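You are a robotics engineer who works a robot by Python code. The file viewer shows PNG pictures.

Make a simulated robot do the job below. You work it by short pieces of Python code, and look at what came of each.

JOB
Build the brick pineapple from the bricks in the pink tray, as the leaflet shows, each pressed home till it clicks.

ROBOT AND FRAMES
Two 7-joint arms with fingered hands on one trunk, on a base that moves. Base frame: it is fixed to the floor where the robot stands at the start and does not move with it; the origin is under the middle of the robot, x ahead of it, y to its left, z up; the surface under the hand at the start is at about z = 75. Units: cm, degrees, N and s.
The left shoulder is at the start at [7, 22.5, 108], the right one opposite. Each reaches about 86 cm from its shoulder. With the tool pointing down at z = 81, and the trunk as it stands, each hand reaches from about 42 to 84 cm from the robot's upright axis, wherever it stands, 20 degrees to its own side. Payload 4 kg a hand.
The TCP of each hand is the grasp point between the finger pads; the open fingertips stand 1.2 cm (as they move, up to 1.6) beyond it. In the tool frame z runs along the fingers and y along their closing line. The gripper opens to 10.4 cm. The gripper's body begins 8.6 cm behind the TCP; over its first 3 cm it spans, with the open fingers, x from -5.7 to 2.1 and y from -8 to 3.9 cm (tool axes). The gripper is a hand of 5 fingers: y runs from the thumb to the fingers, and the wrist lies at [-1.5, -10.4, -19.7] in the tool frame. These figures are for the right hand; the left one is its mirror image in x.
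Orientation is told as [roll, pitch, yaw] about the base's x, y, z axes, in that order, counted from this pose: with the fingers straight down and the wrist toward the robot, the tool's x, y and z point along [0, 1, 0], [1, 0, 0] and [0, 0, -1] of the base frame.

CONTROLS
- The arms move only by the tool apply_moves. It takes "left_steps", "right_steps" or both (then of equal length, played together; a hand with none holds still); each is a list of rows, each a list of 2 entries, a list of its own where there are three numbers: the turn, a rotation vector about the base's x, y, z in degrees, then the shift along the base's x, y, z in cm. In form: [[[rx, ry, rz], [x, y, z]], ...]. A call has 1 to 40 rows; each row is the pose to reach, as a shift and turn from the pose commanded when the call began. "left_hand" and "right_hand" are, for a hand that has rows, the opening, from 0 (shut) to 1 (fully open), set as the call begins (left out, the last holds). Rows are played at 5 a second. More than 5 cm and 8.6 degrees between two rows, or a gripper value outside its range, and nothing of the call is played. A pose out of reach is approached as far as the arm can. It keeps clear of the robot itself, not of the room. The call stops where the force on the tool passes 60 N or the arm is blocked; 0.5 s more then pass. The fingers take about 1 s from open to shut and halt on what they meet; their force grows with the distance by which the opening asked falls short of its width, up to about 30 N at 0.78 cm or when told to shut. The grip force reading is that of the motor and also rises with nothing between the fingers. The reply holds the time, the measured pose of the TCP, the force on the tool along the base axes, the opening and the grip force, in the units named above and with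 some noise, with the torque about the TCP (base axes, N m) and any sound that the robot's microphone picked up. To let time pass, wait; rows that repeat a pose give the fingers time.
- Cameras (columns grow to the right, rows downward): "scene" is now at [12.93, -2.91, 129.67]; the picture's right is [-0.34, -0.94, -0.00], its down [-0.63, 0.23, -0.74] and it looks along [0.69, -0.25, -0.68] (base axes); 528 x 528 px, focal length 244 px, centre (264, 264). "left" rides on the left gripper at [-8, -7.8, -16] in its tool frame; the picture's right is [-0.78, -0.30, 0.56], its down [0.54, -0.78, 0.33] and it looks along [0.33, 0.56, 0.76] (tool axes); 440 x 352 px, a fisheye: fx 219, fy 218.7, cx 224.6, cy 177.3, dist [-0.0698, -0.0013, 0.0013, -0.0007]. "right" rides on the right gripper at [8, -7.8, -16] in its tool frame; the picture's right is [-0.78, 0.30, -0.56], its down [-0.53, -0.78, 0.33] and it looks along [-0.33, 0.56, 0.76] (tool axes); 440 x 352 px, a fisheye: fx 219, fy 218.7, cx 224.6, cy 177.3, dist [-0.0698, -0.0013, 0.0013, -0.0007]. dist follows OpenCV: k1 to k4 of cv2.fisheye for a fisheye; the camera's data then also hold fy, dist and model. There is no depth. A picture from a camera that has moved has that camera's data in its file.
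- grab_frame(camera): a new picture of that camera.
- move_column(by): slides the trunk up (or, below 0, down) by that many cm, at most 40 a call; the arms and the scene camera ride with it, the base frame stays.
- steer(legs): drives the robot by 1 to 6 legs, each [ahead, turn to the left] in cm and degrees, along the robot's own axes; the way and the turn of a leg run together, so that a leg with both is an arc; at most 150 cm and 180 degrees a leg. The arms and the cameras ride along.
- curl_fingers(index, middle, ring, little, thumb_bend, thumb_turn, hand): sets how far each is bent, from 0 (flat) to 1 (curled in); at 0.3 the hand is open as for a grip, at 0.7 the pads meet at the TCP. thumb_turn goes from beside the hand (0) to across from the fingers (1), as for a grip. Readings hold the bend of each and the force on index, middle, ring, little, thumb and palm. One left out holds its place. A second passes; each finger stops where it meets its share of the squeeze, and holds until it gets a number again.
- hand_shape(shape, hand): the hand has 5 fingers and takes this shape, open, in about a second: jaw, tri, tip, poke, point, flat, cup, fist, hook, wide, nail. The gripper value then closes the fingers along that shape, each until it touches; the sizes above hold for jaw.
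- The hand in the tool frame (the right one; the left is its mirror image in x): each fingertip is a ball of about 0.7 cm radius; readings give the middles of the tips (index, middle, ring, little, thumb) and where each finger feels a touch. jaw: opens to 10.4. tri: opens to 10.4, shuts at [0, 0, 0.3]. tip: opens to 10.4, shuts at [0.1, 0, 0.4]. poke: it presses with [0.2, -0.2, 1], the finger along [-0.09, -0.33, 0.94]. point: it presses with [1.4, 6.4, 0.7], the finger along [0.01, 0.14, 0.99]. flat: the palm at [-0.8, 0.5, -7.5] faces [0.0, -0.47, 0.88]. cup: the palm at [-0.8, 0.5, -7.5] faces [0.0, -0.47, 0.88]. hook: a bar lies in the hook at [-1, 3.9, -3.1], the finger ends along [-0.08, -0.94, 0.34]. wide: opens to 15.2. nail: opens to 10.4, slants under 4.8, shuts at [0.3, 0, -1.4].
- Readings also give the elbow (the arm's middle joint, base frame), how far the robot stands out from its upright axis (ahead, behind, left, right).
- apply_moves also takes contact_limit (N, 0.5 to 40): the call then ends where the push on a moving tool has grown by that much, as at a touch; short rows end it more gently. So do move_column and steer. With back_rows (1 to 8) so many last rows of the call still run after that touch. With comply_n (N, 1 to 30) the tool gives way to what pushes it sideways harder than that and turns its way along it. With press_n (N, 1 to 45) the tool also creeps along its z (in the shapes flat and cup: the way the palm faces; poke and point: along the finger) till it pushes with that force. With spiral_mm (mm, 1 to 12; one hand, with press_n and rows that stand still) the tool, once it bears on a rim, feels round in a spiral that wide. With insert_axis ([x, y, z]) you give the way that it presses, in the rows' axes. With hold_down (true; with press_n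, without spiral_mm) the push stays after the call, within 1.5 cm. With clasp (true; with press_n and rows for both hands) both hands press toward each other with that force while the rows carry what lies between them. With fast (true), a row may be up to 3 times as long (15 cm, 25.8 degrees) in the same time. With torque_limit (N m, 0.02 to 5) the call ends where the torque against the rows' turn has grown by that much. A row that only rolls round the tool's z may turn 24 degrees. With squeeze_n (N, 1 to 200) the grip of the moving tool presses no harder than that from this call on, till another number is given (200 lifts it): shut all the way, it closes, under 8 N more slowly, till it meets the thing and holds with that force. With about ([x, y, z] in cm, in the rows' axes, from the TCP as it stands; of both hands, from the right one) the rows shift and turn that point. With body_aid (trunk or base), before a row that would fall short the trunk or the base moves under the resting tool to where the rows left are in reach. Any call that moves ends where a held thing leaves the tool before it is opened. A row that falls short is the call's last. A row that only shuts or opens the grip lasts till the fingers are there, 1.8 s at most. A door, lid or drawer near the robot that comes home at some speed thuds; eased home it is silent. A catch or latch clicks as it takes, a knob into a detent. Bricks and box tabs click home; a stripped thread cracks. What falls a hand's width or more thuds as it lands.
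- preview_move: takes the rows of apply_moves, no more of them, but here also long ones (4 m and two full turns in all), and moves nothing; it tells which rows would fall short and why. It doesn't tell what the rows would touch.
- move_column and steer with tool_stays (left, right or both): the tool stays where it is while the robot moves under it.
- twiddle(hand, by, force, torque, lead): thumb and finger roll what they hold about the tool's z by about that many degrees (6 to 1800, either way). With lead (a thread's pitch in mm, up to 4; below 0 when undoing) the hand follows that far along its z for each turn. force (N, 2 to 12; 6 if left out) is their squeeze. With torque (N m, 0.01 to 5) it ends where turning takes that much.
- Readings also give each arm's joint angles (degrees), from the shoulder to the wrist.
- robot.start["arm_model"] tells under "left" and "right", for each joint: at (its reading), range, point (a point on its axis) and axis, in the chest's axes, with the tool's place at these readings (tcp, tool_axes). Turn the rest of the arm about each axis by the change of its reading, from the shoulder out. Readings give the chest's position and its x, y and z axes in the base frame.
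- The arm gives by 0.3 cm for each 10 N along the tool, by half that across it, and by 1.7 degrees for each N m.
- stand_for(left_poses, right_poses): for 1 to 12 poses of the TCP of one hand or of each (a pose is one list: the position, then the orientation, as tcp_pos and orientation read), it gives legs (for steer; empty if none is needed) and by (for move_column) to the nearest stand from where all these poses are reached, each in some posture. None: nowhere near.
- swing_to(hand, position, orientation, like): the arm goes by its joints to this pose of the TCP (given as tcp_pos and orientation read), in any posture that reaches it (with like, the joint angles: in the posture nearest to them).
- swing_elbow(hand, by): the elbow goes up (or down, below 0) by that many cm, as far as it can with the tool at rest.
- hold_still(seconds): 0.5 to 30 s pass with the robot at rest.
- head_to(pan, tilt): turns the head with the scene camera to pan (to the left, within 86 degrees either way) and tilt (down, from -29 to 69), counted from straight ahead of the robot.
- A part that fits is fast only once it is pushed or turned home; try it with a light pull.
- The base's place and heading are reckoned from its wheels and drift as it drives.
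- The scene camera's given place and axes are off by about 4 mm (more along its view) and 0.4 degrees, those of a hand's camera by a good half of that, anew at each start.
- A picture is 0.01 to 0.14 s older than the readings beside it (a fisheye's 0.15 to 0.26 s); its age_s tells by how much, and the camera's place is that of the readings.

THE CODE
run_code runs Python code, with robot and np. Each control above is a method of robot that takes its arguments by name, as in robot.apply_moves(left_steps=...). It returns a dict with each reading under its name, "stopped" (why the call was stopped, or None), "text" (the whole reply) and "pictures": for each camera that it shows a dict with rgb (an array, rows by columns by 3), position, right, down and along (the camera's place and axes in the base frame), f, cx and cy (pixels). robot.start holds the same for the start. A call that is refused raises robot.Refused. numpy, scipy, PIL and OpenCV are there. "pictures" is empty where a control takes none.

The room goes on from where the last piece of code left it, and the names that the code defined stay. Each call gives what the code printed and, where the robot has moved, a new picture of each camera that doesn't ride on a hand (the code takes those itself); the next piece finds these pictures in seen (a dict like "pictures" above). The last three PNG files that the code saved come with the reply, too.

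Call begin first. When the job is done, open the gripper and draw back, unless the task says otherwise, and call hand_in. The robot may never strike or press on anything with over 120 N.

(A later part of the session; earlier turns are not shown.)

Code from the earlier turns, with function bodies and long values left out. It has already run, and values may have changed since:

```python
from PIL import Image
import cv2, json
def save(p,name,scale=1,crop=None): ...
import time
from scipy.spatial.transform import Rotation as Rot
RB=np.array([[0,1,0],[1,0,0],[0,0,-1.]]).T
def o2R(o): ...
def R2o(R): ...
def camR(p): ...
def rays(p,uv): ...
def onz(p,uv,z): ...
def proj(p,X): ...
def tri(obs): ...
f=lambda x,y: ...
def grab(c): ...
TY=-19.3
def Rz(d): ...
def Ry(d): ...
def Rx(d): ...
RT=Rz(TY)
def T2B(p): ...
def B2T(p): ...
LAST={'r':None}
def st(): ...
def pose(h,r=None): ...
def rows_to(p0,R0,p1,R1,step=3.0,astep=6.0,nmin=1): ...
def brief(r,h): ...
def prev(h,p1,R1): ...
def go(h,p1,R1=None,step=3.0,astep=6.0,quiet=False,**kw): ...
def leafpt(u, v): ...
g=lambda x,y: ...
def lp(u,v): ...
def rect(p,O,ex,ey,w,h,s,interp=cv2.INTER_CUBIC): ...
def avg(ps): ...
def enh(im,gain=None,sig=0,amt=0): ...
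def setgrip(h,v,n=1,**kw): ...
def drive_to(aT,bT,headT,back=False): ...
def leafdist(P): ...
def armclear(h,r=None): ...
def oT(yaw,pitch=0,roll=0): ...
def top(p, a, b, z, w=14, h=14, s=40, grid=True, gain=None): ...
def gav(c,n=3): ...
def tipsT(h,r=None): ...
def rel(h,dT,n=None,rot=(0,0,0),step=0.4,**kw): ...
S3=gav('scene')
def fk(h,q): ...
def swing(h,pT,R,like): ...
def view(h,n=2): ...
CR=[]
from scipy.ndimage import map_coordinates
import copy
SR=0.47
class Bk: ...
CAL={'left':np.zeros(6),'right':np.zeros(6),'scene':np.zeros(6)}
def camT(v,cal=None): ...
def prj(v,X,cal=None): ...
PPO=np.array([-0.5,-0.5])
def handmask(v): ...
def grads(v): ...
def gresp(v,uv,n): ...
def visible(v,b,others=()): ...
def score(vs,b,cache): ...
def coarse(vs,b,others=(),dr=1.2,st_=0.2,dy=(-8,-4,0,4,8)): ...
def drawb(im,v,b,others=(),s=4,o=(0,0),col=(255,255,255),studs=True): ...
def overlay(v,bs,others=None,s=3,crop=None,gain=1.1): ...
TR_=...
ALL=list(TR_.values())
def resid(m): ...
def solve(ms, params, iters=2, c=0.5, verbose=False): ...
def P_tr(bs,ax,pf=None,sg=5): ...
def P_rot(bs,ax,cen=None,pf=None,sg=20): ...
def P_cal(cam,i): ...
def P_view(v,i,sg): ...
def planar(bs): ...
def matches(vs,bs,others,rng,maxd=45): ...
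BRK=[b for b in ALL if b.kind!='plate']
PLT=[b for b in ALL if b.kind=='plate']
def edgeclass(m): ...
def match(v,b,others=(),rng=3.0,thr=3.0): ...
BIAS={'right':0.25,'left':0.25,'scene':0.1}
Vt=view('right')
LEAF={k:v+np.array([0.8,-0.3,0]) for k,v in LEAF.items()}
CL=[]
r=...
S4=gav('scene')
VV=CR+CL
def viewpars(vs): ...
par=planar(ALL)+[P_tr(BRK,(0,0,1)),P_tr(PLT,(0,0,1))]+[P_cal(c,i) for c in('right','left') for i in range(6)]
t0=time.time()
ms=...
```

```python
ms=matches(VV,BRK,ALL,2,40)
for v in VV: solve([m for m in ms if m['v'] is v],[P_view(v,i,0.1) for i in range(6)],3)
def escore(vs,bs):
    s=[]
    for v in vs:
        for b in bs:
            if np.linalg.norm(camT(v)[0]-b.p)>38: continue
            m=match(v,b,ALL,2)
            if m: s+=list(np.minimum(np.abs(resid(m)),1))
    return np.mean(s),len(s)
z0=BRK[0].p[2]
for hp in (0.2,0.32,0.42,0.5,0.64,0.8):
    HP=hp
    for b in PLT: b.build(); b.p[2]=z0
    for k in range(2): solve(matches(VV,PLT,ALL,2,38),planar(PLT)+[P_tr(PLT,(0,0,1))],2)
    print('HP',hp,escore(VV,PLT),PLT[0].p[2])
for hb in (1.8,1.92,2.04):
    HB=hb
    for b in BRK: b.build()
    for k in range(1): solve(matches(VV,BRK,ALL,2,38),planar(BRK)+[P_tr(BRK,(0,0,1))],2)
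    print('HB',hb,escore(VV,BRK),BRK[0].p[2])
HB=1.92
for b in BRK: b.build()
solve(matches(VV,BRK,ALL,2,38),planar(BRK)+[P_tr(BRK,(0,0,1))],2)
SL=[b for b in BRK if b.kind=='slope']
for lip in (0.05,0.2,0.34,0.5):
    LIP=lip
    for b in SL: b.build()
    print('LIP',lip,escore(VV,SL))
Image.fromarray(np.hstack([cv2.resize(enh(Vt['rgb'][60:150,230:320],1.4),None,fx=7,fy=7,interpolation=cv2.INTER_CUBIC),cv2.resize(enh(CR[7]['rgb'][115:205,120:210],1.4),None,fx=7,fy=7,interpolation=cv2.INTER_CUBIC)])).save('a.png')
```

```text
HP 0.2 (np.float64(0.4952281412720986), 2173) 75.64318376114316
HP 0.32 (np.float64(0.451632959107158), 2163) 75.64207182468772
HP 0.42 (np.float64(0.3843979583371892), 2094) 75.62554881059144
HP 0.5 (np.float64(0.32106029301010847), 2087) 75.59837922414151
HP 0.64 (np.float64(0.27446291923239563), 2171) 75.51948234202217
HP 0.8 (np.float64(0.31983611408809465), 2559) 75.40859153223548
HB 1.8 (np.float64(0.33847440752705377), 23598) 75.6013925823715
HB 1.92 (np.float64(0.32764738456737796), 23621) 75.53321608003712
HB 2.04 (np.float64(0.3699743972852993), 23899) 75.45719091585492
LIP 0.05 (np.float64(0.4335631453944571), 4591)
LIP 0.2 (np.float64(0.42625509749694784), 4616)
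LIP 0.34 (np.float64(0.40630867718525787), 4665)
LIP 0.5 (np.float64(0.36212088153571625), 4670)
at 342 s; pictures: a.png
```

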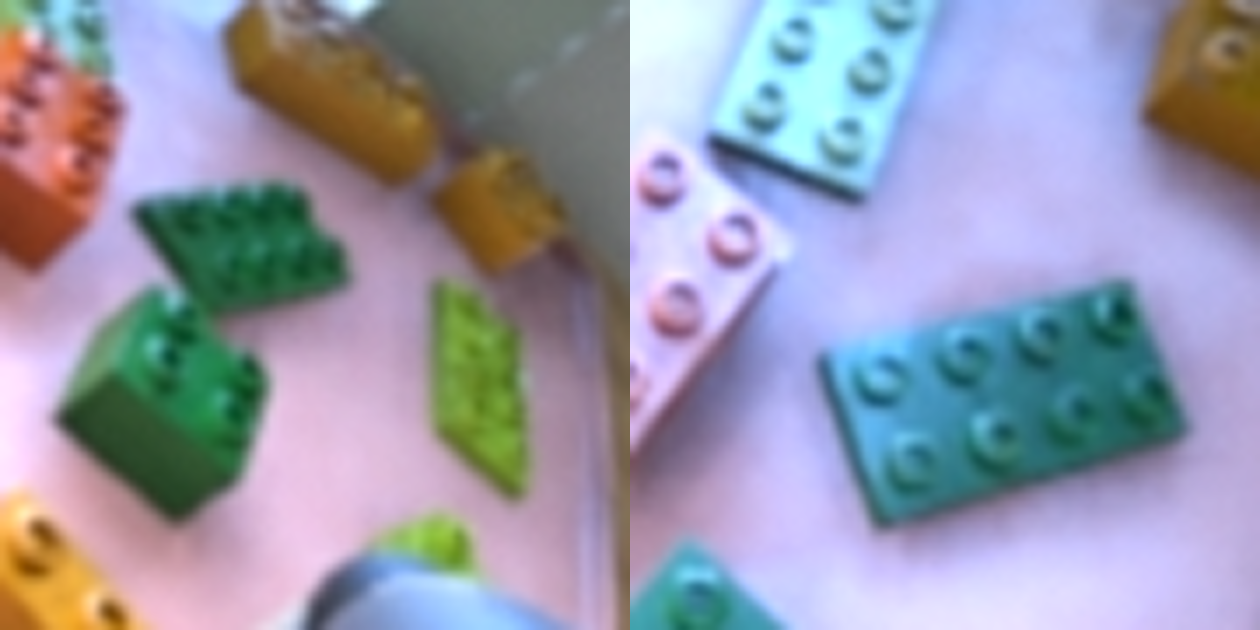

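```python
HP=0.64
for b in ALL: b.build()
for lip in (0.5,0.64,0.8):
    LIP=lip
    for b in SL: b.build()
    solve(matches(VV,SL,ALL,2,38),planar(SL),2)
    print('LIP',lip,escore(VV,SL))
LIP=0.64; Z0=75.47
for b in ALL: b.build(); b.p[2]=Z0
for v in VV: v['dc'][:]=0
par=planar(ALL)+[P_cal(c,i) for c in('right','left') for i in range(6)]
for rng in (2.5,2,2):
    ms=matches(VV,ALL,ALL,rng,38); s=solve(ms,par,2,c=1.0); print(rng,s[:2],CAL['right'],CAL['left'])
for v in VV: solve([m for m in ms if m['v'] is v],[P_view(v,i,0.1) for i in range(6)],3)
ms=matches(VV,ALL,ALL,1.5,42); print(solve(ms,planar(ALL),2)[:2])
for b in ALL: print(b.name,b.p,round(b.yaw,1))
best=None
CAL['scene'][:]=0
for dx in np.arange(-0.4,1.7,0.2):
    CAL['scene'][0]=-dx
    s=0
    for b in BRK:
        ok,uv,n=visible(S3,b,ALL); s+=np.sqrt(np.linalg.norm(gresp(S3,uv[ok][:,None],n[ok]),axis=2)).sum()
    if best is None or s>best[0]: best=(s,dx)
CAL['scene'][0]=-best[1]
for rng in (2,1.5,1.5,1):
    ms=matches([S3],ALL,ALL,rng); s=solve(ms,[P_cal('scene',i) for i in range(6)]); print(s[:2],CAL['scene'])
Image.fromarray(overlay(S3,ALL,s=8,crop=(190,240,330,375))).save('a.png')
```

```text
LIP 0.5 (np.float64(0.361694939911239), 4676)
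LIP 0.64 (np.float64(0.309511358575399), 4712)
LIP 0.8 (np.float64(0.3142501612937826), 4846)
2.5 (np.float64(0.624919068691956), 26196) [-0.01 -0.05 -0.22 -0.19 -0.04  0.11] [-0.2   0.13 -0.43  0.19 -0.09  0.03]
2 (np.float64(0.6139563624975747), 25791) [-0.02 -0.05 -0.22 -0.19 -0.03  0.1 ] [-0.19  0.13 -0.42  0.19 -0.11  0.03]
2 (np.float64(0.6127877505059482), 25796) [-0.02 -0.05 -0.22 -0.19 -0.03  0.1 ] [-0.19  0.13 -0.42  0.19 -0.11  0.03]
(np.float64(0.29752436266543786), 28679)
O4a [ 68.6  -17.13  75.47] -14.2
Y4a [ 69.94 -27.66  75.47] -52.4
Y4b [73.55 -6.45 75.47] -57.3
O4b [80.73 -7.08 75.47] 81.1
O4c [91.18 -6.65 75.47] 76.8
Y4c [104.15 -23.48  75.47] -68.8
Y3a [ 78.43 -30.79  75.47] -37.2
Y3b [106.83 -30.52  75.47] -24.5
O3a [63.8  -8.88 75.47] -6.9
O3b [ 90.59 -16.88  75.47] 4.9
R2 [ 80.49 -14.41  75.47] 2.0
G2a [66.75 -3.19 75.47] 17.3
G2b [ 86.51 -21.69  75.47] -2.2
G2c [ 62.99 -33.75  75.47] 2.8
GSb [107.04 -14.41  75.47] 103.5
GSa [ 62.32 -19.92  75.47] -94.1
YSa [ 80.01 -22.37  75.47] -106.8
YSb [102.05  -6.    75.47] -9.9
GP [ 94.47 -22.78  75.47] -31.2
L4a [ 87.91 -31.24  75.47] 55.0
L4b [ 97.58 -30.62  75.47] 5.3
L6 [ 99.24 -15.07  75.47] 22.7
(np.float64(0.319103155857271), 2158) [ 0.37 -0.49 -0.24 -0.35  0.19 -0.15]
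(np.float64(0.2930380716186776), 2123) [ 0.35 -0.42 -0.24 -0.31  0.23 -0.15]
(np.float64(0.30088051299654506), 2131) [ 0.33 -0.41 -0.24 -0.3   0.25 -0.15]
(np.float64(0.2913910174952122), 2113) [ 0.32 -0.42 -0.24 -0.31  0.26 -0.15]
at 342 s; pictures: a.png
```

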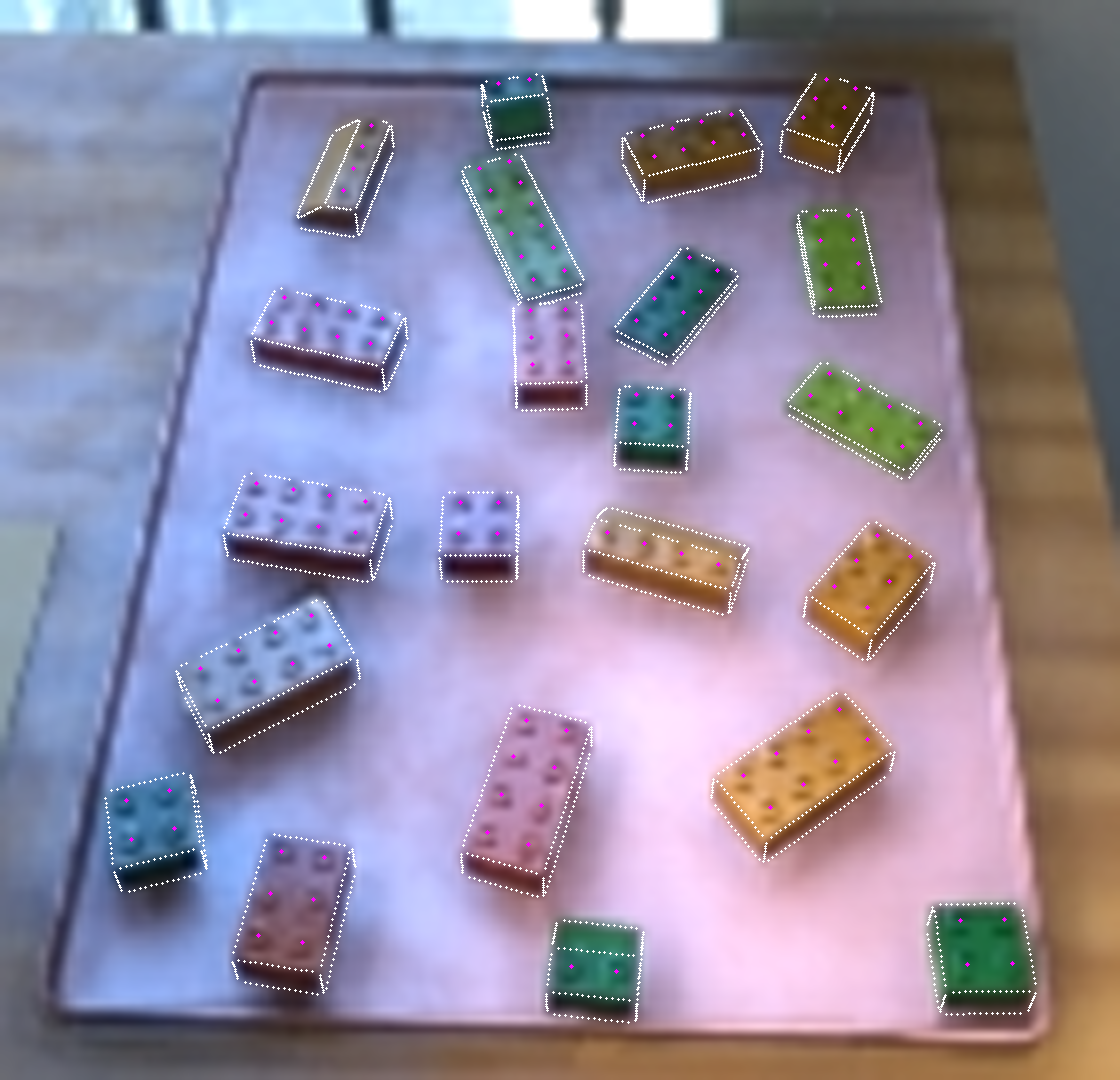

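```python
def hT(h,r=None):
    p,R=pose(h,r); return B2T(p),RT.T@R
def vT(v): return B2T(v['tcp'][0]),RT.T@v['tcp'][1]
def goT(h,p,R=None,**kw): return go(h,T2B(p),None if R is None else RT@R,**kw)
def RY(yaw): return Rz(yaw)@RB
def fine(h,p,R,tol=0.06,n=3,**kw):
    for i in range(n):
        p0,R0=hT(h)
        if i and np.linalg.norm(p0-p)<tol and np.degrees(Rot.from_matrix(R0@R.T).magnitude())<0.35: break
        r=goT(h,p,R,quiet=True,**kw)
        if r['stopped']: break
    return LAST['r']
def fit(vs,b,others,pars,rngs=(3,2,1.5,1.5)):
    s=None
    for rng in rngs:
        ms=matches(vs,b if isinstance(b,list) else [b],others,rng,60)
        if not ms: return None
        s=solve(ms,pars,2)
    return round(s[0],2),s[1]
def zoom(v,bs,others,c=None,half=55,s=6,gain=1.25,raw=False):
    c=bs[0].W(np.array([[0,0,bs[0].h/2]]))[0] if c is None else c
    u=prj(v,c)[0].astype(int); H_,W_=v['rgb'].shape[:2]
    x0=int(np.clip(u[0]-half,0,W_-2*half)); y0=int(np.clip(u[1]-half,0,H_-2*half))
    return overlay(v,[] if raw else bs,others,s,(x0,y0,x0+2*half,y0+2*half),gain)
def show(ims,name='a.png',ncol=None):
    ncol=ncol or len(ims); H_=max(i.shape[0] for i in ims); W_=max(i.shape[1] for i in ims)
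    nr=int(np.ceil(len(ims)/ncol)); o=np.zeros((nr*H_,ncol*W_,3),np.uint8)
    for k,i in enumerate(ims): o[k//ncol*H_:k//ncol*H_+i.shape[0],k%ncol*W_:k%ncol*W_+i.shape[1]]=i
    Image.fromarray(o).save(name)
def tilt(b): 
    z=b.R[:,2]; return np.degrees([-z[1],z[0]])
b=TR_['O4a']; h='left'
r=setgrip(h,0.77,4); print(r[h+'_fingertips'])
R=RY(b.yaw)
fine(h,b.p+[0,0,5.5],R); armclear(h)
v=view(h); p0=b.p.copy(); print(fit([v],b,ALL,planar([b])),b.p-p0,b.yaw)
R=RY(b.yaw)
fine(h,b.p+[0,0,3.6],R)
r=goT(h,b.p+[0,0,1.6],R,step=0.4,contact_limit=3); print(tipsT(h))
v2=view(h)
show([zoom(v,[b],ALL),zoom(v2,[b],ALL)])
```

```text
[[-0.82, 4.68, 0.4], [0.89, 4.71, 0.32], [2.52, -0.63, -5.49], [3.59, -0.79, -6.19], [-0.04, -4.87, 0.27]]
left elbow [ 53.99  17.05 105.67] wrist [ 58.71 -13.17 100.68] forearm-leaf 18.5 cam-leaf 29.4 hand-leaf 19.3 q [76.5, 28.5, -97.6, 113.3, 36.3, -71.9, 79.0]
(np.float64(0.29), 126) [ 0.11 -0.02  0.  ] -14.333739728370539
left T [ 68.62 -17.17  77.11] o [0.3, 0.1, -33.6] F [0.8, -0.5, 0.3] w 8.25 stop None {}
  err 0.1 0.3
[[ 72.96 -19.12  76.7 ]
 [ 73.41 -17.47  76.79]
 [ 68.64 -14.61  82.61]
 [ 68.75 -13.53  83.32]
 [ 63.89 -16.01  76.85]]
at 352 s; pictures: scene, a.png
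```

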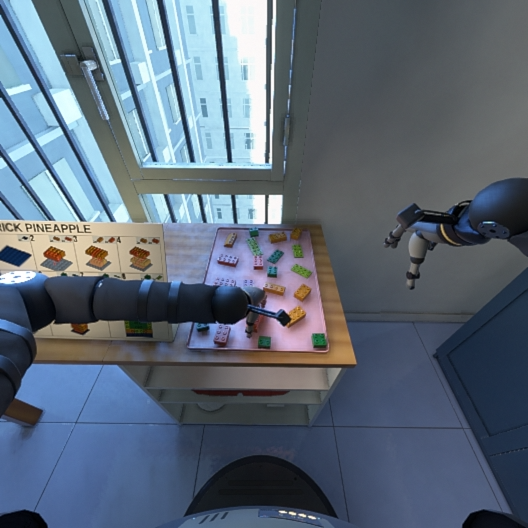

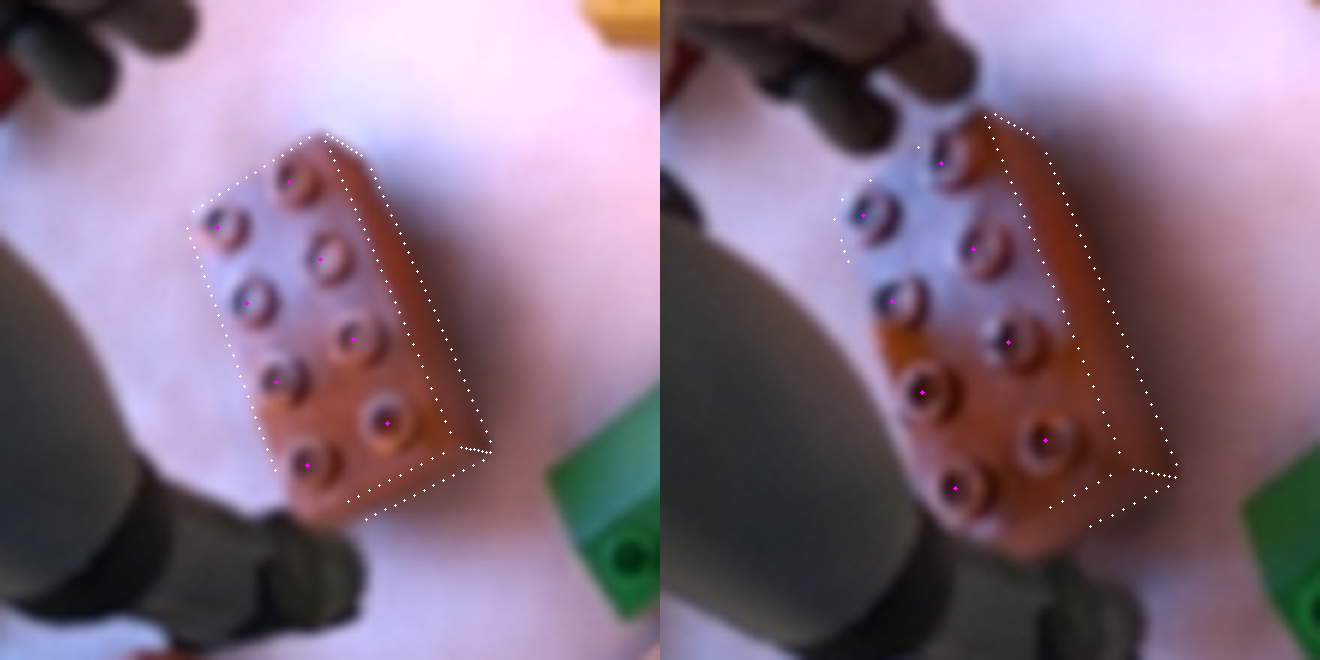

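```python
SH=0.35
r=setgrip(h,0.4,7,squeeze_n=20); brief(r,h); print(r[h+'_fingertips'],r[h+'_finger forces'],r[h+'_gripper_force'])
v=view(h); p0=b.p.copy(); print(fit([v],b,ALL,planar([b])),b.p-p0,b.yaw)
def inhand(v,b):
    p,R=vT(v); return (b.p-p)@R, R.T@b.R
def sethand(v,b,g):
    p,R=vT(v) if isinstance(v,dict) else v; b.p=p+R@g[0]; b.R=R@g[1]
g=inhand(v,b); print(g)
r=rel(h,[0,0,4],step=0.8); brief(r,h); print(r[h+'_fingertips'],r[h+'_finger forces'])
v2=view(h); sethand(v2,b,g)
def six(b,st_=0.15,sr=2.0,sz=None):
    p0=b.p.copy();R0=b.R.copy()
    cen=lambda:b.W(np.array([[0,0,b.h*0.6]]))[0]; c0=cen()
    rv=lambda:Rot.from_matrix(b.R@R0.T).as_rotvec(degrees=True)
    return [P_tr([b],np.eye(3)[i],(lambda i=i:(cen()-c0)[i]),sz if (i==2 and sz) else st_) for i in range(3)]+[P_rot([b],np.eye(3)[i],cen,(lambda i=i:rv()[i]),sr if i<2 else 5) for i in range(3)]
im1=zoom(v2,[b],[b])
print(fit([v2],b,[b],six(b,0.1,1.5))); g2=inhand(v2,b); print(g2[0],tilt(b),b.yaw)
show([zoom(v,[b],ALL,raw=True),im1,zoom(v2,[b],[b])],ncol=2)
```

```text
left T [ 68.65 -17.04  77.14] o [0.3, -0.1, -33.7] F [0.5, -0.1, 1.9] w 4.7 stop None {}
[[-1.05, 2.94, 0.43], [0.85, 3.0, 0.39], [2.59, -0.55, -6.54], [3.77, -0.46, -7.08], [-0.01, -3.65, 0.22]] [0.0, 0.1, 0.1, 0.0, 0.0, 0.0] 20.1
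(np.float64(0.31), 54) [0.09 0.04 0.  ] -15.647264501104441
(array([-0.06,  0.17,  1.64]), array([[-0.02,  1.  ,  0.01],
       [ 1.  ,  0.02,  0.  ],
       [ 0.  ,  0.01, -1.  ]]))
left T [ 68.68 -17.22  81.22] o [0.2, 0.1, -33.6] F [0.2, 0.1, -0.3] w 4.6 stop None {}
[[-0.88, 2.84, 0.43], [0.86, 2.87, 0.39], [2.53, -0.48, -6.56], [3.72, -0.47, -7.12], [0.13, -3.65, 0.34]] [9.1, 9.7, 0.0, 0.0, 18.8, 0.0]
(np.float64(0.05), 47)
[0.05 0.17 1.6 ] [0.   0.25] -15.569423615669754
at 357 s; pictures: scene, a.png
```

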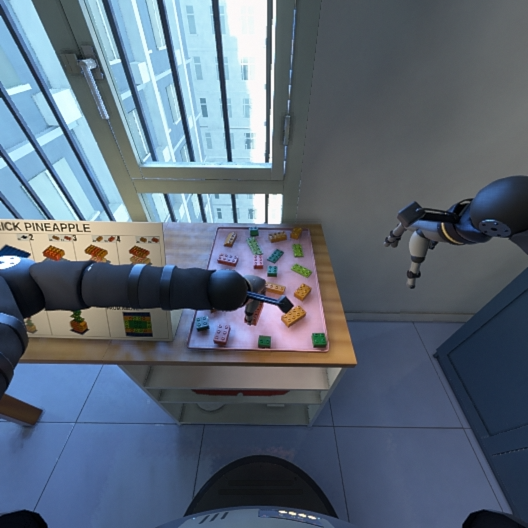

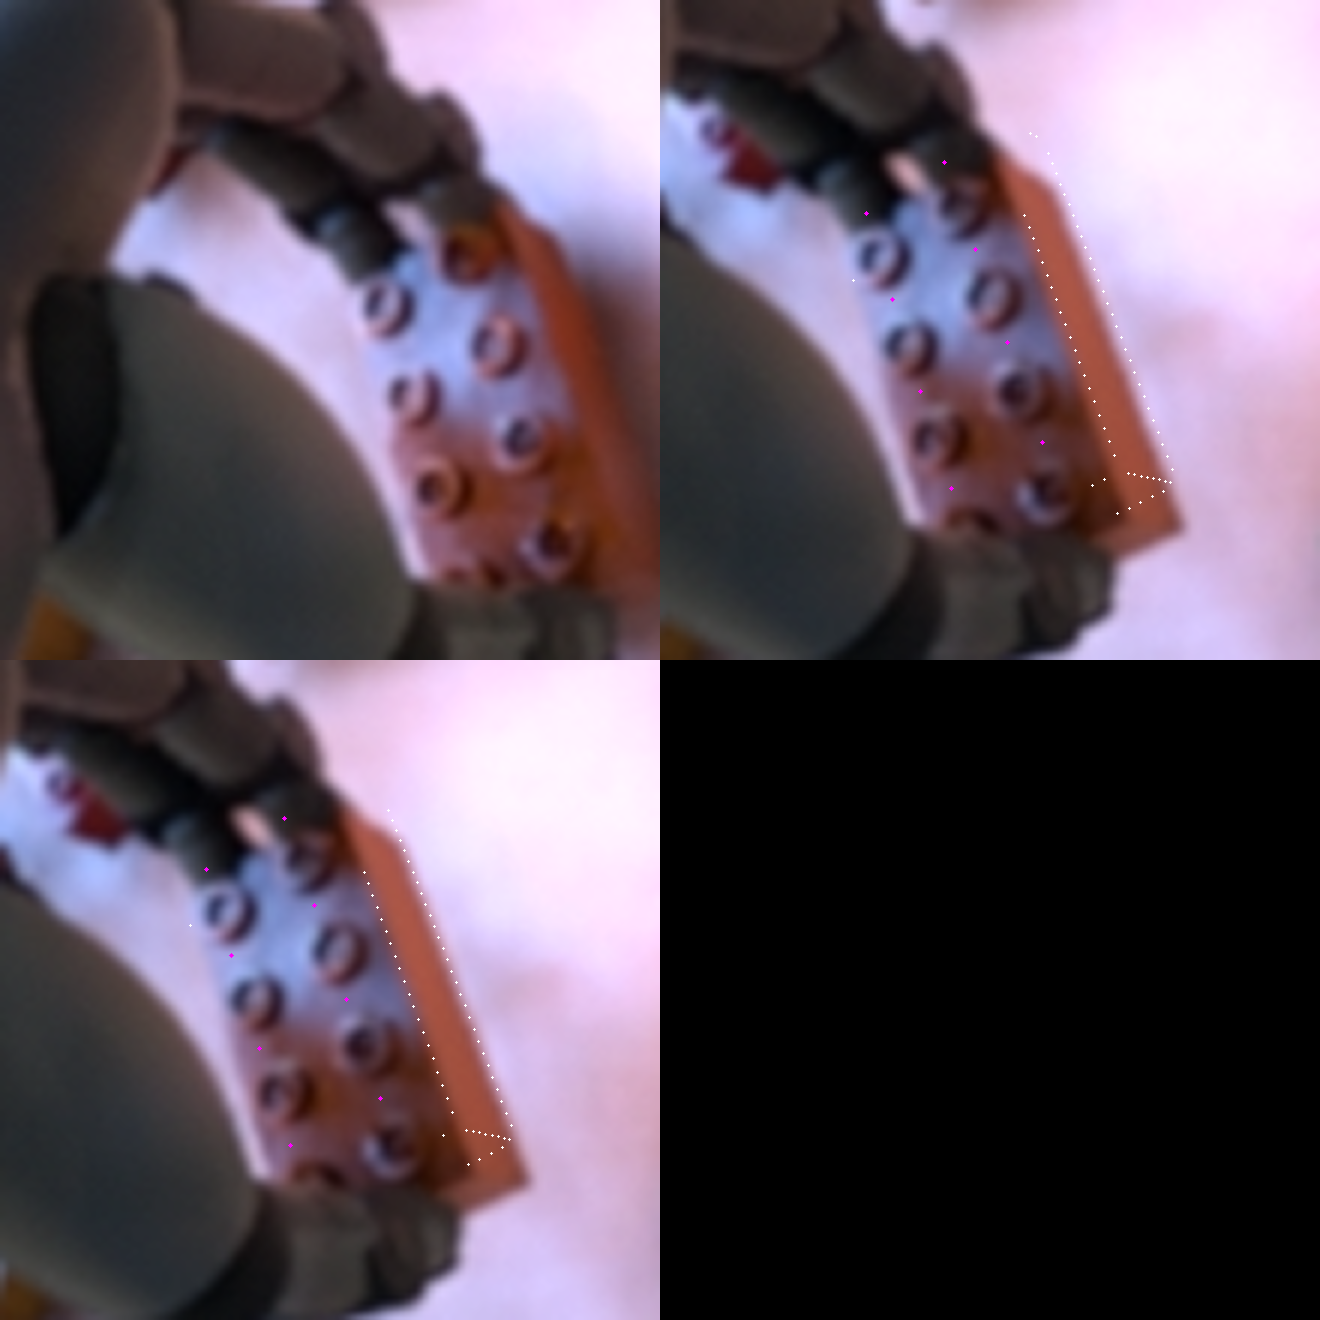

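```python
SRI=0.3; PSF={'right':1.0,'left':1.1,'scene':0.6}
def studbasis(v,b,k,hw=10,ss=3):
    # local affine ray model round stud k
    c=b.W(np.array([[b.S[k,0],b.S[k,1],b.h]]))[0]
    pts=prj(v,np.array([c,c+b.R[:,0]*0.1,c+b.R[:,1]*0.1,c+b.R[:,2]*0.1])); u0=pts[0]; A=(pts[1:]-u0).T/0.1
    Ai=np.linalg.inv(A[:,:2]); sl=-Ai@A[:,2]      # xy moves by sl per unit height along a ray
    n=2*hw+1; g=(np.arange(n*ss)+.5)/ss-.5-hw
    U,V=np.meshgrid(g,g); q0=np.stack([U,V],-1)@Ai.T; q1=q0+sl*SH
    r0=np.linalg.norm(q0,axis=2); r1=np.linalg.norm(q1,axis=2)
    d=q0-q1; dd=(d**2).sum(2)+1e-9; t=np.clip(-(q1*d).sum(2)/dd,0,1); rm=np.linalg.norm(q1+d*t[...,None],axis=2)
    outer=(r1>SR)&(rm<SR); hole=r1<SRI; floor=hole&(r0<SRI); inner=hole&~floor; ring=(r1<=SR)&~hole
    s_=sl/(np.linalg.norm(sl)+1e-9); lat=(q1[...,0]*s_[1]-q1[...,1]*s_[0])/SR
    Bs=[outer*1.,outer*lat,inner*1.,inner*lat,floor*1.,ring*1.]
    Bs=[cv2.GaussianBlur(cv2.resize(x.astype(np.float32),(n,n),interpolation=cv2.INTER_AREA),(0,0),PSF[v['cam']]) for x in Bs]
    rr=cv2.resize(rm.astype(np.float32),(n,n),interpolation=cv2.INTER_AREA)
    w=np.clip((0.80-rr)/0.12,0,1)
    return u0,np.array(Bs),w
def studmaps(v,b,others=(),rng=3,step=0.5):
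    C,_=camT(v); out=[]; m=handmask(v)
    P=b.W(np.c_[b.S,np.full(len(b.S),b.h+0.2)]); ok=np.ones(len(P),bool)
    for o in others:
        if o is not b and np.linalg.norm(o.p-b.p)<18: ok&=~o.blocks(P,C,grow=0.3 if o.p[2]+o.h>b.p[2]+b.h+0.3 else -0.1)
    uv=prj(v,P); iu=np.round(uv).astype(int)
    ok&=(iu[:,0]>12)&(iu[:,0]<m.shape[1]-12)&(iu[:,1]>12)&(iu[:,1]<m.shape[0]-12)
    ok[ok]&=m[iu[ok,1],iu[ok,0]]==0
    off=np.arange(-rng,rng+.01,step); OX,OY=np.meshgrid(off,off); img=v['rgb'].astype(np.float32)
    for k in np.where(ok)[0]:
        hw=int(min(14,np.ceil(0.95*v['f']/np.linalg.norm(C-P[k]))+1))
        u0,Bs,w=studbasis(v,b,k,hw); sel=w>0.02
        if sel.sum()<25: continue
        yy,xx=np.mgrid[-hw:hw+1,-hw:hw+1]; xx=xx[sel];yy=yy[sel];ws=np.sqrt(w[sel])
        Bg=np.stack([np.ones(len(xx)),xx/hw,yy/hw],1)*ws[:,None]; Qg,_=np.linalg.qr(Bg)
        F=Bs[:,sel].T*ws[:,None]; F=F-Qg@(Qg.T@F)
        lam=np.array([0.05,0.3,0.05,0.3,0.05,1.0])*sel.sum()/150
        Mi=np.linalg.inv(F.T@F+np.diag(lam))
        I=cv2.remap(img,(u0[0]+OX.reshape(-1,1)+xx[None]).astype(np.float32),(u0[1]+OY.reshape(-1,1)+yy[None]).astype(np.float32),cv2.INTER_CUBIC,borderMode=cv2.BORDER_REPLICATE)*ws[None,:,None]
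        I=I.transpose(0,2,1); I=I-(I@Qg)@Qg.T; e0=(I**2).sum((1,2)); pr=I@F; e1=((pr@Mi)*pr).sum((1,2))
        out.append((k,u0,(e1/(e0+3*sel.sum()*1.0)).reshape(OX.shape),off))
    return out
def studmatch(v,b,others=(),rng=2.5,thr=0.5,wt=1.6):
    K=[];UV=[];Wt=[]
    for k,u0,M,off in studmaps(v,b,others,rng):
        j,i=np.unravel_index(M.argmax(),M.shape)
        if M[j,i]<thr or min(i,j)==0 or max(i,j)==len(off)-1: continue
        st_=off[1]-off[0]; pk=lambda a,b_,c:0.5*(a-c)/(a-2*b_+c-1e-9)
        K.append(k);UV.append(u0+[off[i]+st_*pk(*M[j,i-1:i+2]),off[j]+st_*pk(*M[j-1:j+2,i])]);Wt.append(M[j,i]**2)
    if not K: return None
    P=np.c_[b.S[K],np.full(len(K),b.h)]
    return dict(v=v,b=b,PP=np.r_[P,P],n=np.r_[np.tile([1.,0],(len(K),1)),np.tile([0,1.],(len(K),1))],uv=np.r_[UV,UV],w=np.r_[Wt,Wt]*wt*1.5,stud=True,q=np.sqrt(Wt))
def resid(m):
    P=m['PP'] if 'PP' in m else m['b'].P[m['idx']]
    return ((prj(m['v'],m['b'].W(P))-m['uv'])*m['n']).sum(1)
TB=[x for x in ALL if x.name!='O4a']
def sscore(vs):
    q=[];rs=[]
    for v in vs:
        for x in TB:
            if np.linalg.norm(camT(v)[0]-x.p)>28: continue
            m=studmatch(v,x,ALL,1.5,thr=0.2)
            if m: q+=list(m['q']); rs+=list(resid(m))
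    return round(np.mean(q),3),len(q),round(np.median(np.abs(rs))*1.48,2)
t0=time.time()
vs=[CR[1],CR[3],CR[4],CR[7],CR[12]]
for SH,SRI,ps in [(0.35,0.3,1.0),(0.45,0.3,1.0),(0.28,0.3,1.0),(0.35,0.25,1.0),(0.35,0.34,1.0),(0.35,0.3,0.8),(0.35,0.3,1.25)]:
    PSF['right']=ps; print(SH,SRI,ps,sscore(vs),time.time()-t0)
SH=0.35;SRI=0.3
for ps in (0.9,1.1,1.35):
    PSF['left']=ps; print(ps,sscore(CL[1:5]))
```

```text
0.35 0.3 1.0 (np.float64(0.674), 101, np.float64(0.33)) 0.24560260772705078
0.45 0.3 1.0 (np.float64(0.674), 103, np.float64(0.35)) 0.4721372127532959
0.28 0.3 1.0 (np.float64(0.664), 98, np.float64(0.41)) 0.7669622898101807
0.35 0.25 1.0 (np.float64(0.677), 100, np.float64(0.31)) 1.0701498985290527
0.35 0.34 1.0 (np.float64(0.645), 100, np.float64(0.41)) 1.3583664894104004
0.35 0.3 0.8 (np.float64(0.687), 102, np.float64(0.3)) 1.6460485458374023
0.35 0.3 1.25 (np.float64(0.633), 97, np.float64(0.42)) 1.9512760639190674
0.9 (np.float64(0.666), 49, np.float64(0.27))
1.1 (np.float64(0.647), 47, np.float64(0.25))
1.35 (np.float64(0.61), 45, np.float64(0.27))
at 357 s; pictures: none, as the robot has not moved
```

```python
SH=0.4;SRI=0.27;PSF.update(right=0.85,left=0.9)
def matches(vs,bs,others,rng,maxd=45,studs=True):
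    o=[]
    for v in vs:
        for b in bs:
            d=np.linalg.norm(camT(v)[0]-b.p)
            if d>(maxd if v['cam']!='scene' else 200): continue
            m=match(v,b,others,rng)
            if m: o.append(m)
            if studs and d<34:
                m=studmatch(v,b,others,max(1.5,rng))
                if m: o.append(m)
    return o
def coarse2(vs,b,others=(),dx=1.0,dy_=1.0,st_=0.1,yaws=(0,),ax=None):
    p0=b.p.copy();R0=b.R.copy();best=(-1,); ax=R0 if ax is None else ax
    D=np.array([ax[:,0]*x+ax[:,1]*y for x in np.arange(-dx,dx+1e-6,st_) for y in np.arange(-dy_,dy_+1e-6,st_)])
    for y in yaws:
        b.R=Rz(y)@R0; S=np.zeros(len(D))
        for v in vs:
            ok,uv,n=visible(v,b,others)
            if ok.sum()>=6:
                P=b.W(b.P[ok]); U=prj(v,(P[:,None]+D[None]).reshape(-1,3)).reshape(len(P),len(D),2)
                S+=np.sqrt(np.linalg.norm(gresp(v,U,n[ok]),axis=2)).sum(0)/40
            rg=float(np.ceil(max(dx,dy_)*1.3*v['f']/np.linalg.norm(camT(v)[0]-b.p)))
            for k,u0,M,off in studmaps(v,b,others,rg,1.0):
                U=prj(v,b.W(np.array([[*b.S[k],b.h]]))+D)-u0
                S+=3*map_coordinates(M,[U[:,1]-off[0],U[:,0]-off[0]],order=1)**2
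        if S.max()>best[0]: best=(round(S.max(),1),D[S.argmax()],y)
    b.p=p0+best[1]; b.R=Rz(best[2])@R0; return best
sethand(v,b,g); print(coarse2([v],b,ALL,1.0,0.4,yaws=(-2,0,2))); print(fit([v],b,ALL,planar([b]),(2,1.5,1.5))); g=inhand(v,b); print(g[0],b.yaw)
sethand(v2,b,g); print(fit([v2],b,[b],six(b,0.15,1.5),(2,1.5,1.5))); g2=inhand(v2,b); print(g2[0],tilt(b),b.yaw)
goT('left',np.array([72,-15,84.]),RY(-14))
goT('right',np.array([66,-38,90.]),RY(45)); goT('right',np.array([74,-33,84.]),RY(50)); armclear('right')
vr=view('right'); vl=view('left')
sethand(vl,b,g2); im0=zoom(vr,[b],[b]); print(fit([vl],b,[b],six(b,0.15,1.5),(2,1.5,1.5)),inhand(vl,b)[0],tilt(b),b.yaw)
show([zoom(v2,[b],[b],raw=True),zoom(vl,[b],[b]),im0,cv2.resize(enh(vr['rgb'],1.1),None,fx=1.5,fy=1.5)],ncol=2)
```

```text
(np.float64(9.6), array([-0.48,  0.13, -0.  ]), 0)
(np.float64(0.23), 69)
[-0.05 -0.34  1.64] -15.788280643673293
(np.float64(0.06), 54)
[ 0.06 -0.39  1.61] [-0.07  0.09] -15.68139051730517
left T [ 72.05 -15.1   83.95] o [-0.3, 0.0, -33.2] F [0.0, 0.1, -0.6] w 4.6 stop None {}
  err 0.13 0.3
right T [ 66.03 -38.    89.95] o [-0.2, 0.3, 25.5] F [0.6, -0.2, -0.7] w 10.23 stop None {}
  err 0.06 0.4
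right T [ 73.89 -32.97  83.92] o [-0.2, 0.2, 30.9] F [-0.4, 0.4, 0.6] w 10.23 stop None {}
  err 0.14 0.3
right elbow [ 48.9  -65.97 103.87] wrist [ 68.38 -41.82 103.66] forearm-leaf 45.6 cam-leaf 38.6 hand-leaf 36.6 q [67.7, 50.2, -76.3, 104.8, 71.7, -53.4, 6.0]
(np.float64(0.11), 67) [ 0.08 -0.5   1.6 ] [0.3  0.48] -16.74179453104929
at 362 s; pictures: scene, a.png
```

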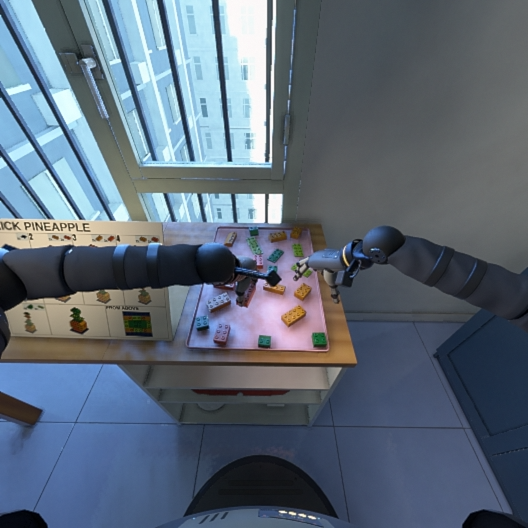

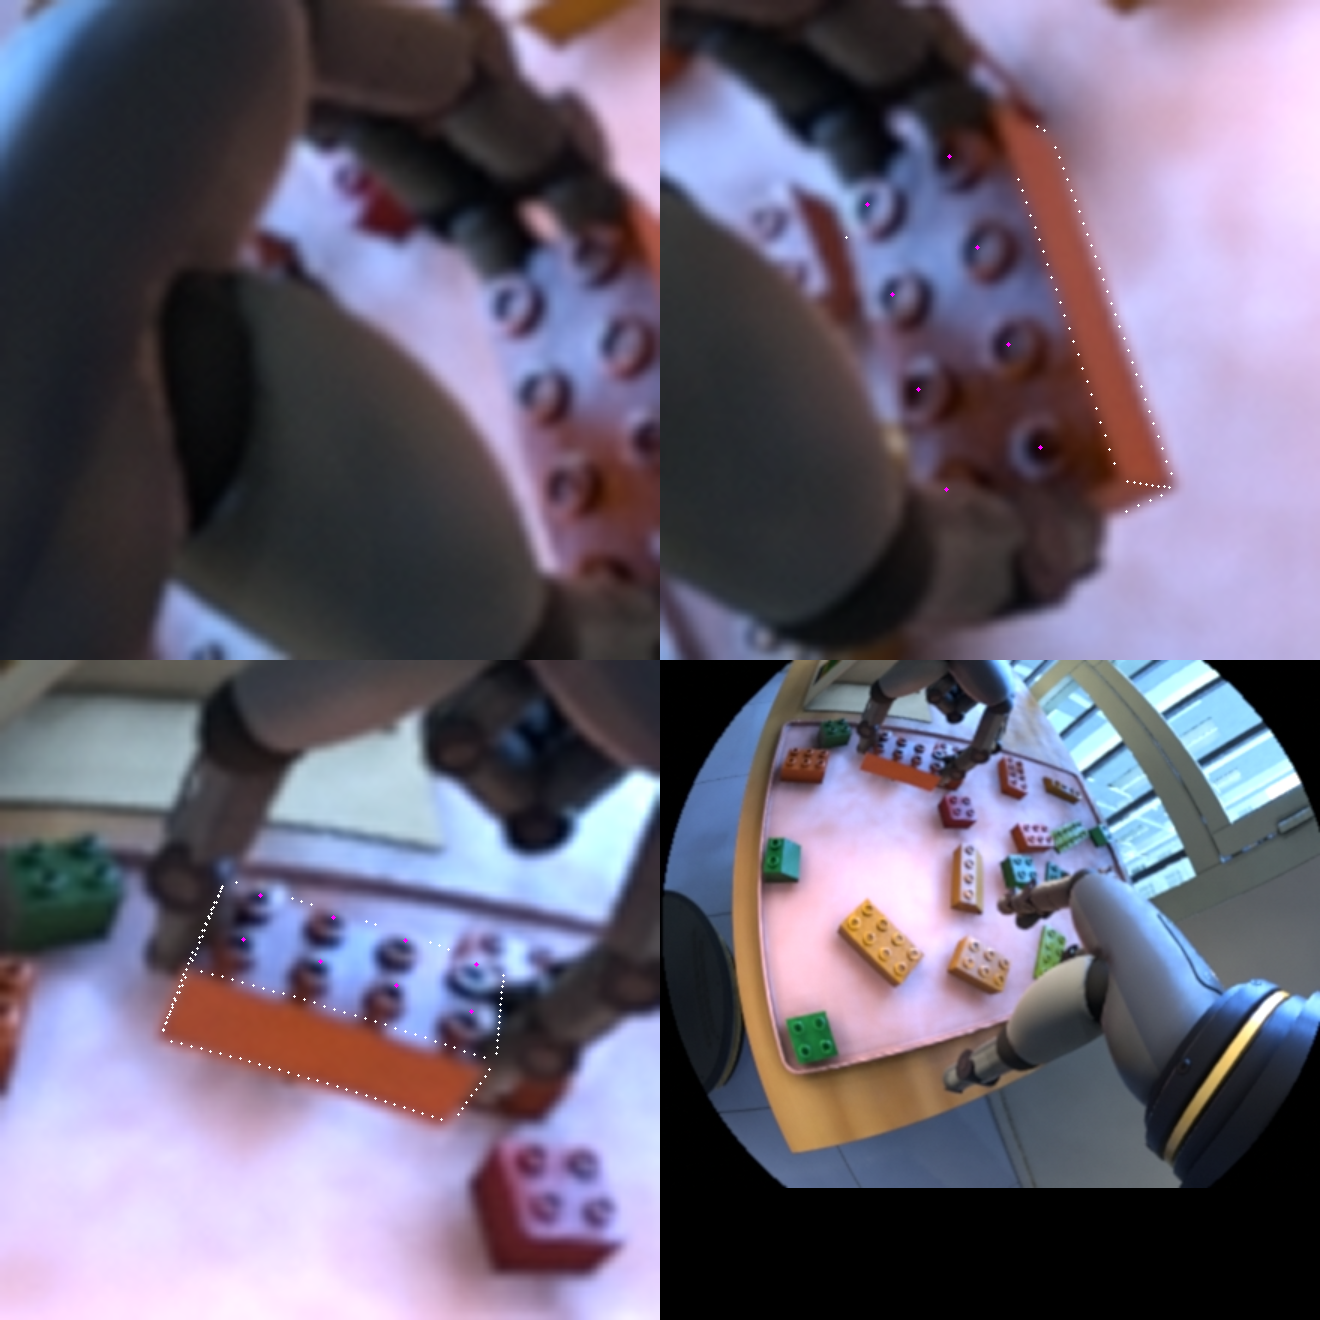

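```python
G={'left':inhand(vl,b)}
goT('right',np.array([66,-46,102.]),RY(10),quiet=True)
goT('left',np.array([66,-6,104.]),RY(0),quiet=True); armclear('left')
r=robot.move_column(by=12); r=st(); print(r['chest position'],hT('left')[0],hT('right')[0],r['left_width'])
r=drive_to(20,42,0); 
r=robot.steer(legs=[[11,0]]); r=st(); print(B2T([*r['robot x, y, heading'][:2],0]),r['robot x, y, heading'][2]-TY,r['left_width'],r['left_finger forces'],hT('left')[0],hT('right')[0])
```

```text
left elbow [ 48.61  25.14 117.31] wrist [ 55.46  -4.4  123.62] forearm-leaf 30.9 cam-leaf 31.3 hand-leaf 14.0 q [102.3, 45.4, -79.5, 125.5, 71.9, -92.5, 76.3]
[11.48, -25.69, 123.82] [ 65.9   -6.13 115.88] [ 66.13 -46.06 114.08] 4.61
[[0, 86.6663066253987], [62.6429638548321, 0], [0, -88.96630662539869]]
at T [20.1  42.02] 0.6000000000000014 None [53.6, 27.0, 51.5, 60.9]
[31.96 42.77  0.  ] 0.6999999999999993 4.59 [9.7, 9.7, 0.0, 0.0, 19.5, 0.1] [ 78.63  56.08 115.89] [ 77.68  16.11 114.09]
at 382 s; pictures: scene
```

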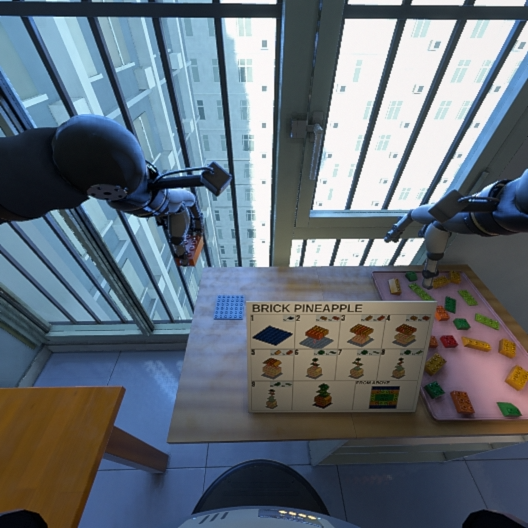

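```python
def onzT(v,uv,z):
    p,R=camT(v); q=dict(v); q['position']=p; q['right'],q['down'],q['along']=R.T
    return onz(q,np.array(uv,float)-PPO,z)
S5=gav('scene',2); S5['cam']='scene'
print(onzT(S5,[(247,301),(432,301)],101.6),onzT(S5,[(248,413),(417,412)],75.3),onzT(S5,[(230,307)],75.6))
ZT=75.15
PL=Bk('base',6,6,'plate',(*onzT(S5,[(230,307)],75.7)[0,:2],ZT),0)
print(coarse2([S5],PL,[PL],1.5,1.5,0.15,yaws=(-4,-2,0,2,4)),PL.p)
rel('right',[0,0,7],step=2); robot.move_column(by=-7); st()
goT('left',np.array([90,58,104.]),RY(0),quiet=True)
goT('left',np.array([PL.p[0],PL.p[1]+2,88.]),RY(0),quiet=True); armclear('left')
v=view('left'); sethand(v,b,G['left'])
print(coarse2([v],PL,[PL,b],1.0,1.0,0.1,yaws=(-2,0,2)),PL.p)
print(fit([v],PL,[PL,b],planar([PL])),PL.p,PL.yaw)
show([zoom(v,[PL,b],[PL,b],half=80,s=5),zoom(S5,[PL],[PL],half=30,s=10)])
```

```text
[[ 76.85  46.23 101.6 ]
 [ 77.41   5.33 101.6 ]] [[61.41 46.22 75.3 ]
 [62.12  3.36 75.3 ]] [[93.08 54.12 75.6 ]]
(np.float64(30.7), array([ 0.15, -0.  ,  0.  ]), -2) [93.16 54.1  75.15]
left elbow [ 65.55  82.96 111.6 ] wrist [ 82.83  57.63 107.57] forearm-leaf 14.5 cam-leaf 8.9 hand-leaf 14.1 q [79.6, 35.5, -91.6, 95.2, 46.3, -66.6, 68.8]
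(np.float64(59.7), array([-0.09,  0.4 ,  0.  ]), 2) [93.07 54.5  75.15]
(np.float64(0.27), 170) [93.18 54.5  75.15] 0.29034837683095976
at 389 s; pictures: scene, a.png
```

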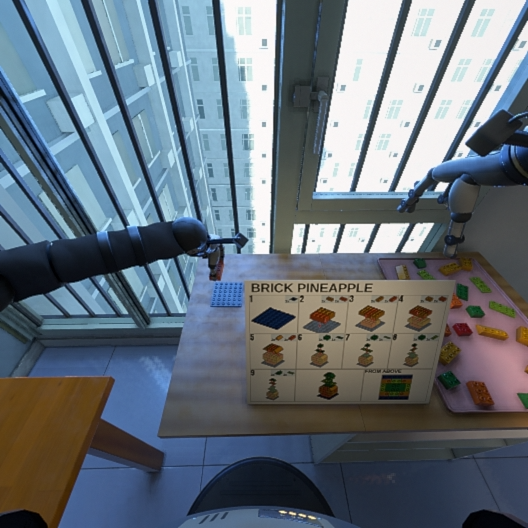

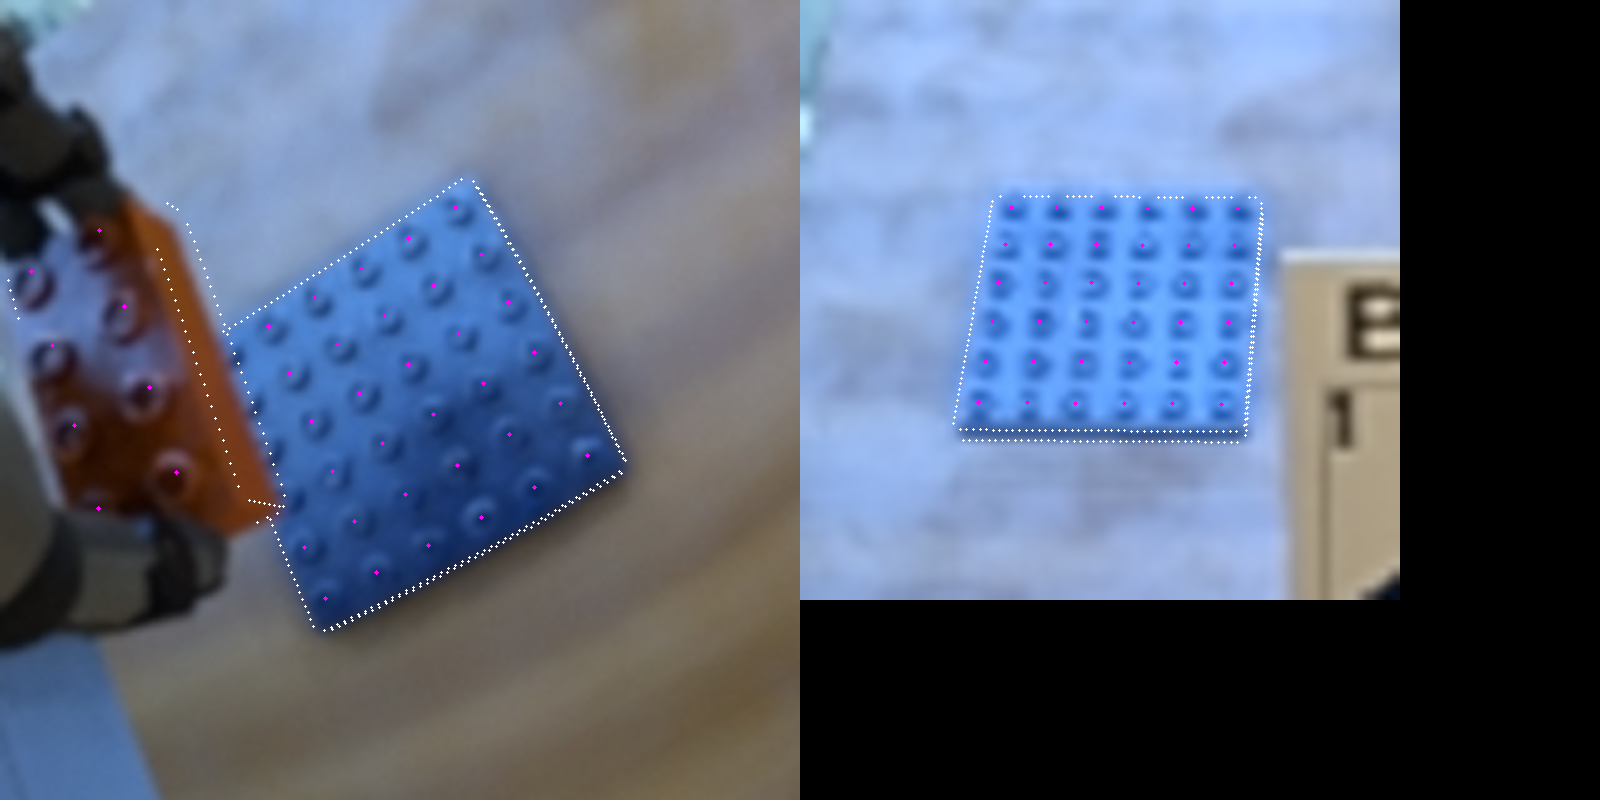

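```python
LEAF=dict(BL=np.array([61.4,46.2,75.3]),BR=np.array([62.1,3.4,75.3]),TL=np.array([76.85,46.2,101.6]))
def fithand(v,b,h,others=None,co=0.4,sz=0.1,sr=2.0,yaws=(-4,-2,0,2,4)):
    sethand(v,b,G[h]); others=others or [b]
    if co: coarse2([v],b,others,co,co,0.1,yaws=yaws)
    s=fit([v],b,others,six(b,0.2,sr,sz),(2,1.5,1.5)); G[h]=inhand(v,b); Rh=G[h][1]
    print('inhand',s,G[h][0],'tilt',tilt(b),'yaw',round(b.yaw,2)); return s
fithand(v,b,'left'); vA=v
goT('left',np.array([PL.p[0],PL.p[1]+5,80.]),RY(3),quiet=True); armclear('left')
v=view('left'); fithand(v,b,'left'); vB=v
bA=copy.deepcopy(b); 
print(fit([v],PL,[PL,b],planar([PL])+[P_tr([PL],(0,0,1))]),PL.p,PL.yaw)
print(LAST['r']['left_fingertips'],LAST['r']['left_finger forces'])
show([zoom(v,[PL,b],[PL,b],c=(PL.p+b.p)/2,half=85,s=7)])
```

```text
inhand (np.float64(0.2), 59) [ 0.3  -0.64  1.61] tilt [ 0.34 -0.41] yaw -1.84
left elbow [ 64.16  83.7  107.85] wrist [82.8  60.52 99.84] forearm-leaf 15.6 cam-leaf 11.7 hand-leaf 15.6 q [72.2, 36.9, -94.2, 90.4, 39.3, -59.7, 72.9]
inhand (np.float64(0.3), 63) [ 0.   -0.45  1.61] tilt [-0.84  1.63] yaw 2.82
(np.float64(0.16), 185) [93.23 54.4  75.08] 0.23502072942136562
[[-0.88, 2.76, 0.42], [0.79, 2.94, 0.35], [2.53, -0.48, -6.56], [3.72, -0.47, -7.12], [0.09, -3.76, 0.31]] [9.3, 11.7, 0.0, 0.0, 20.8, 0.0]
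at 391 s; pictures: scene, a.png
```

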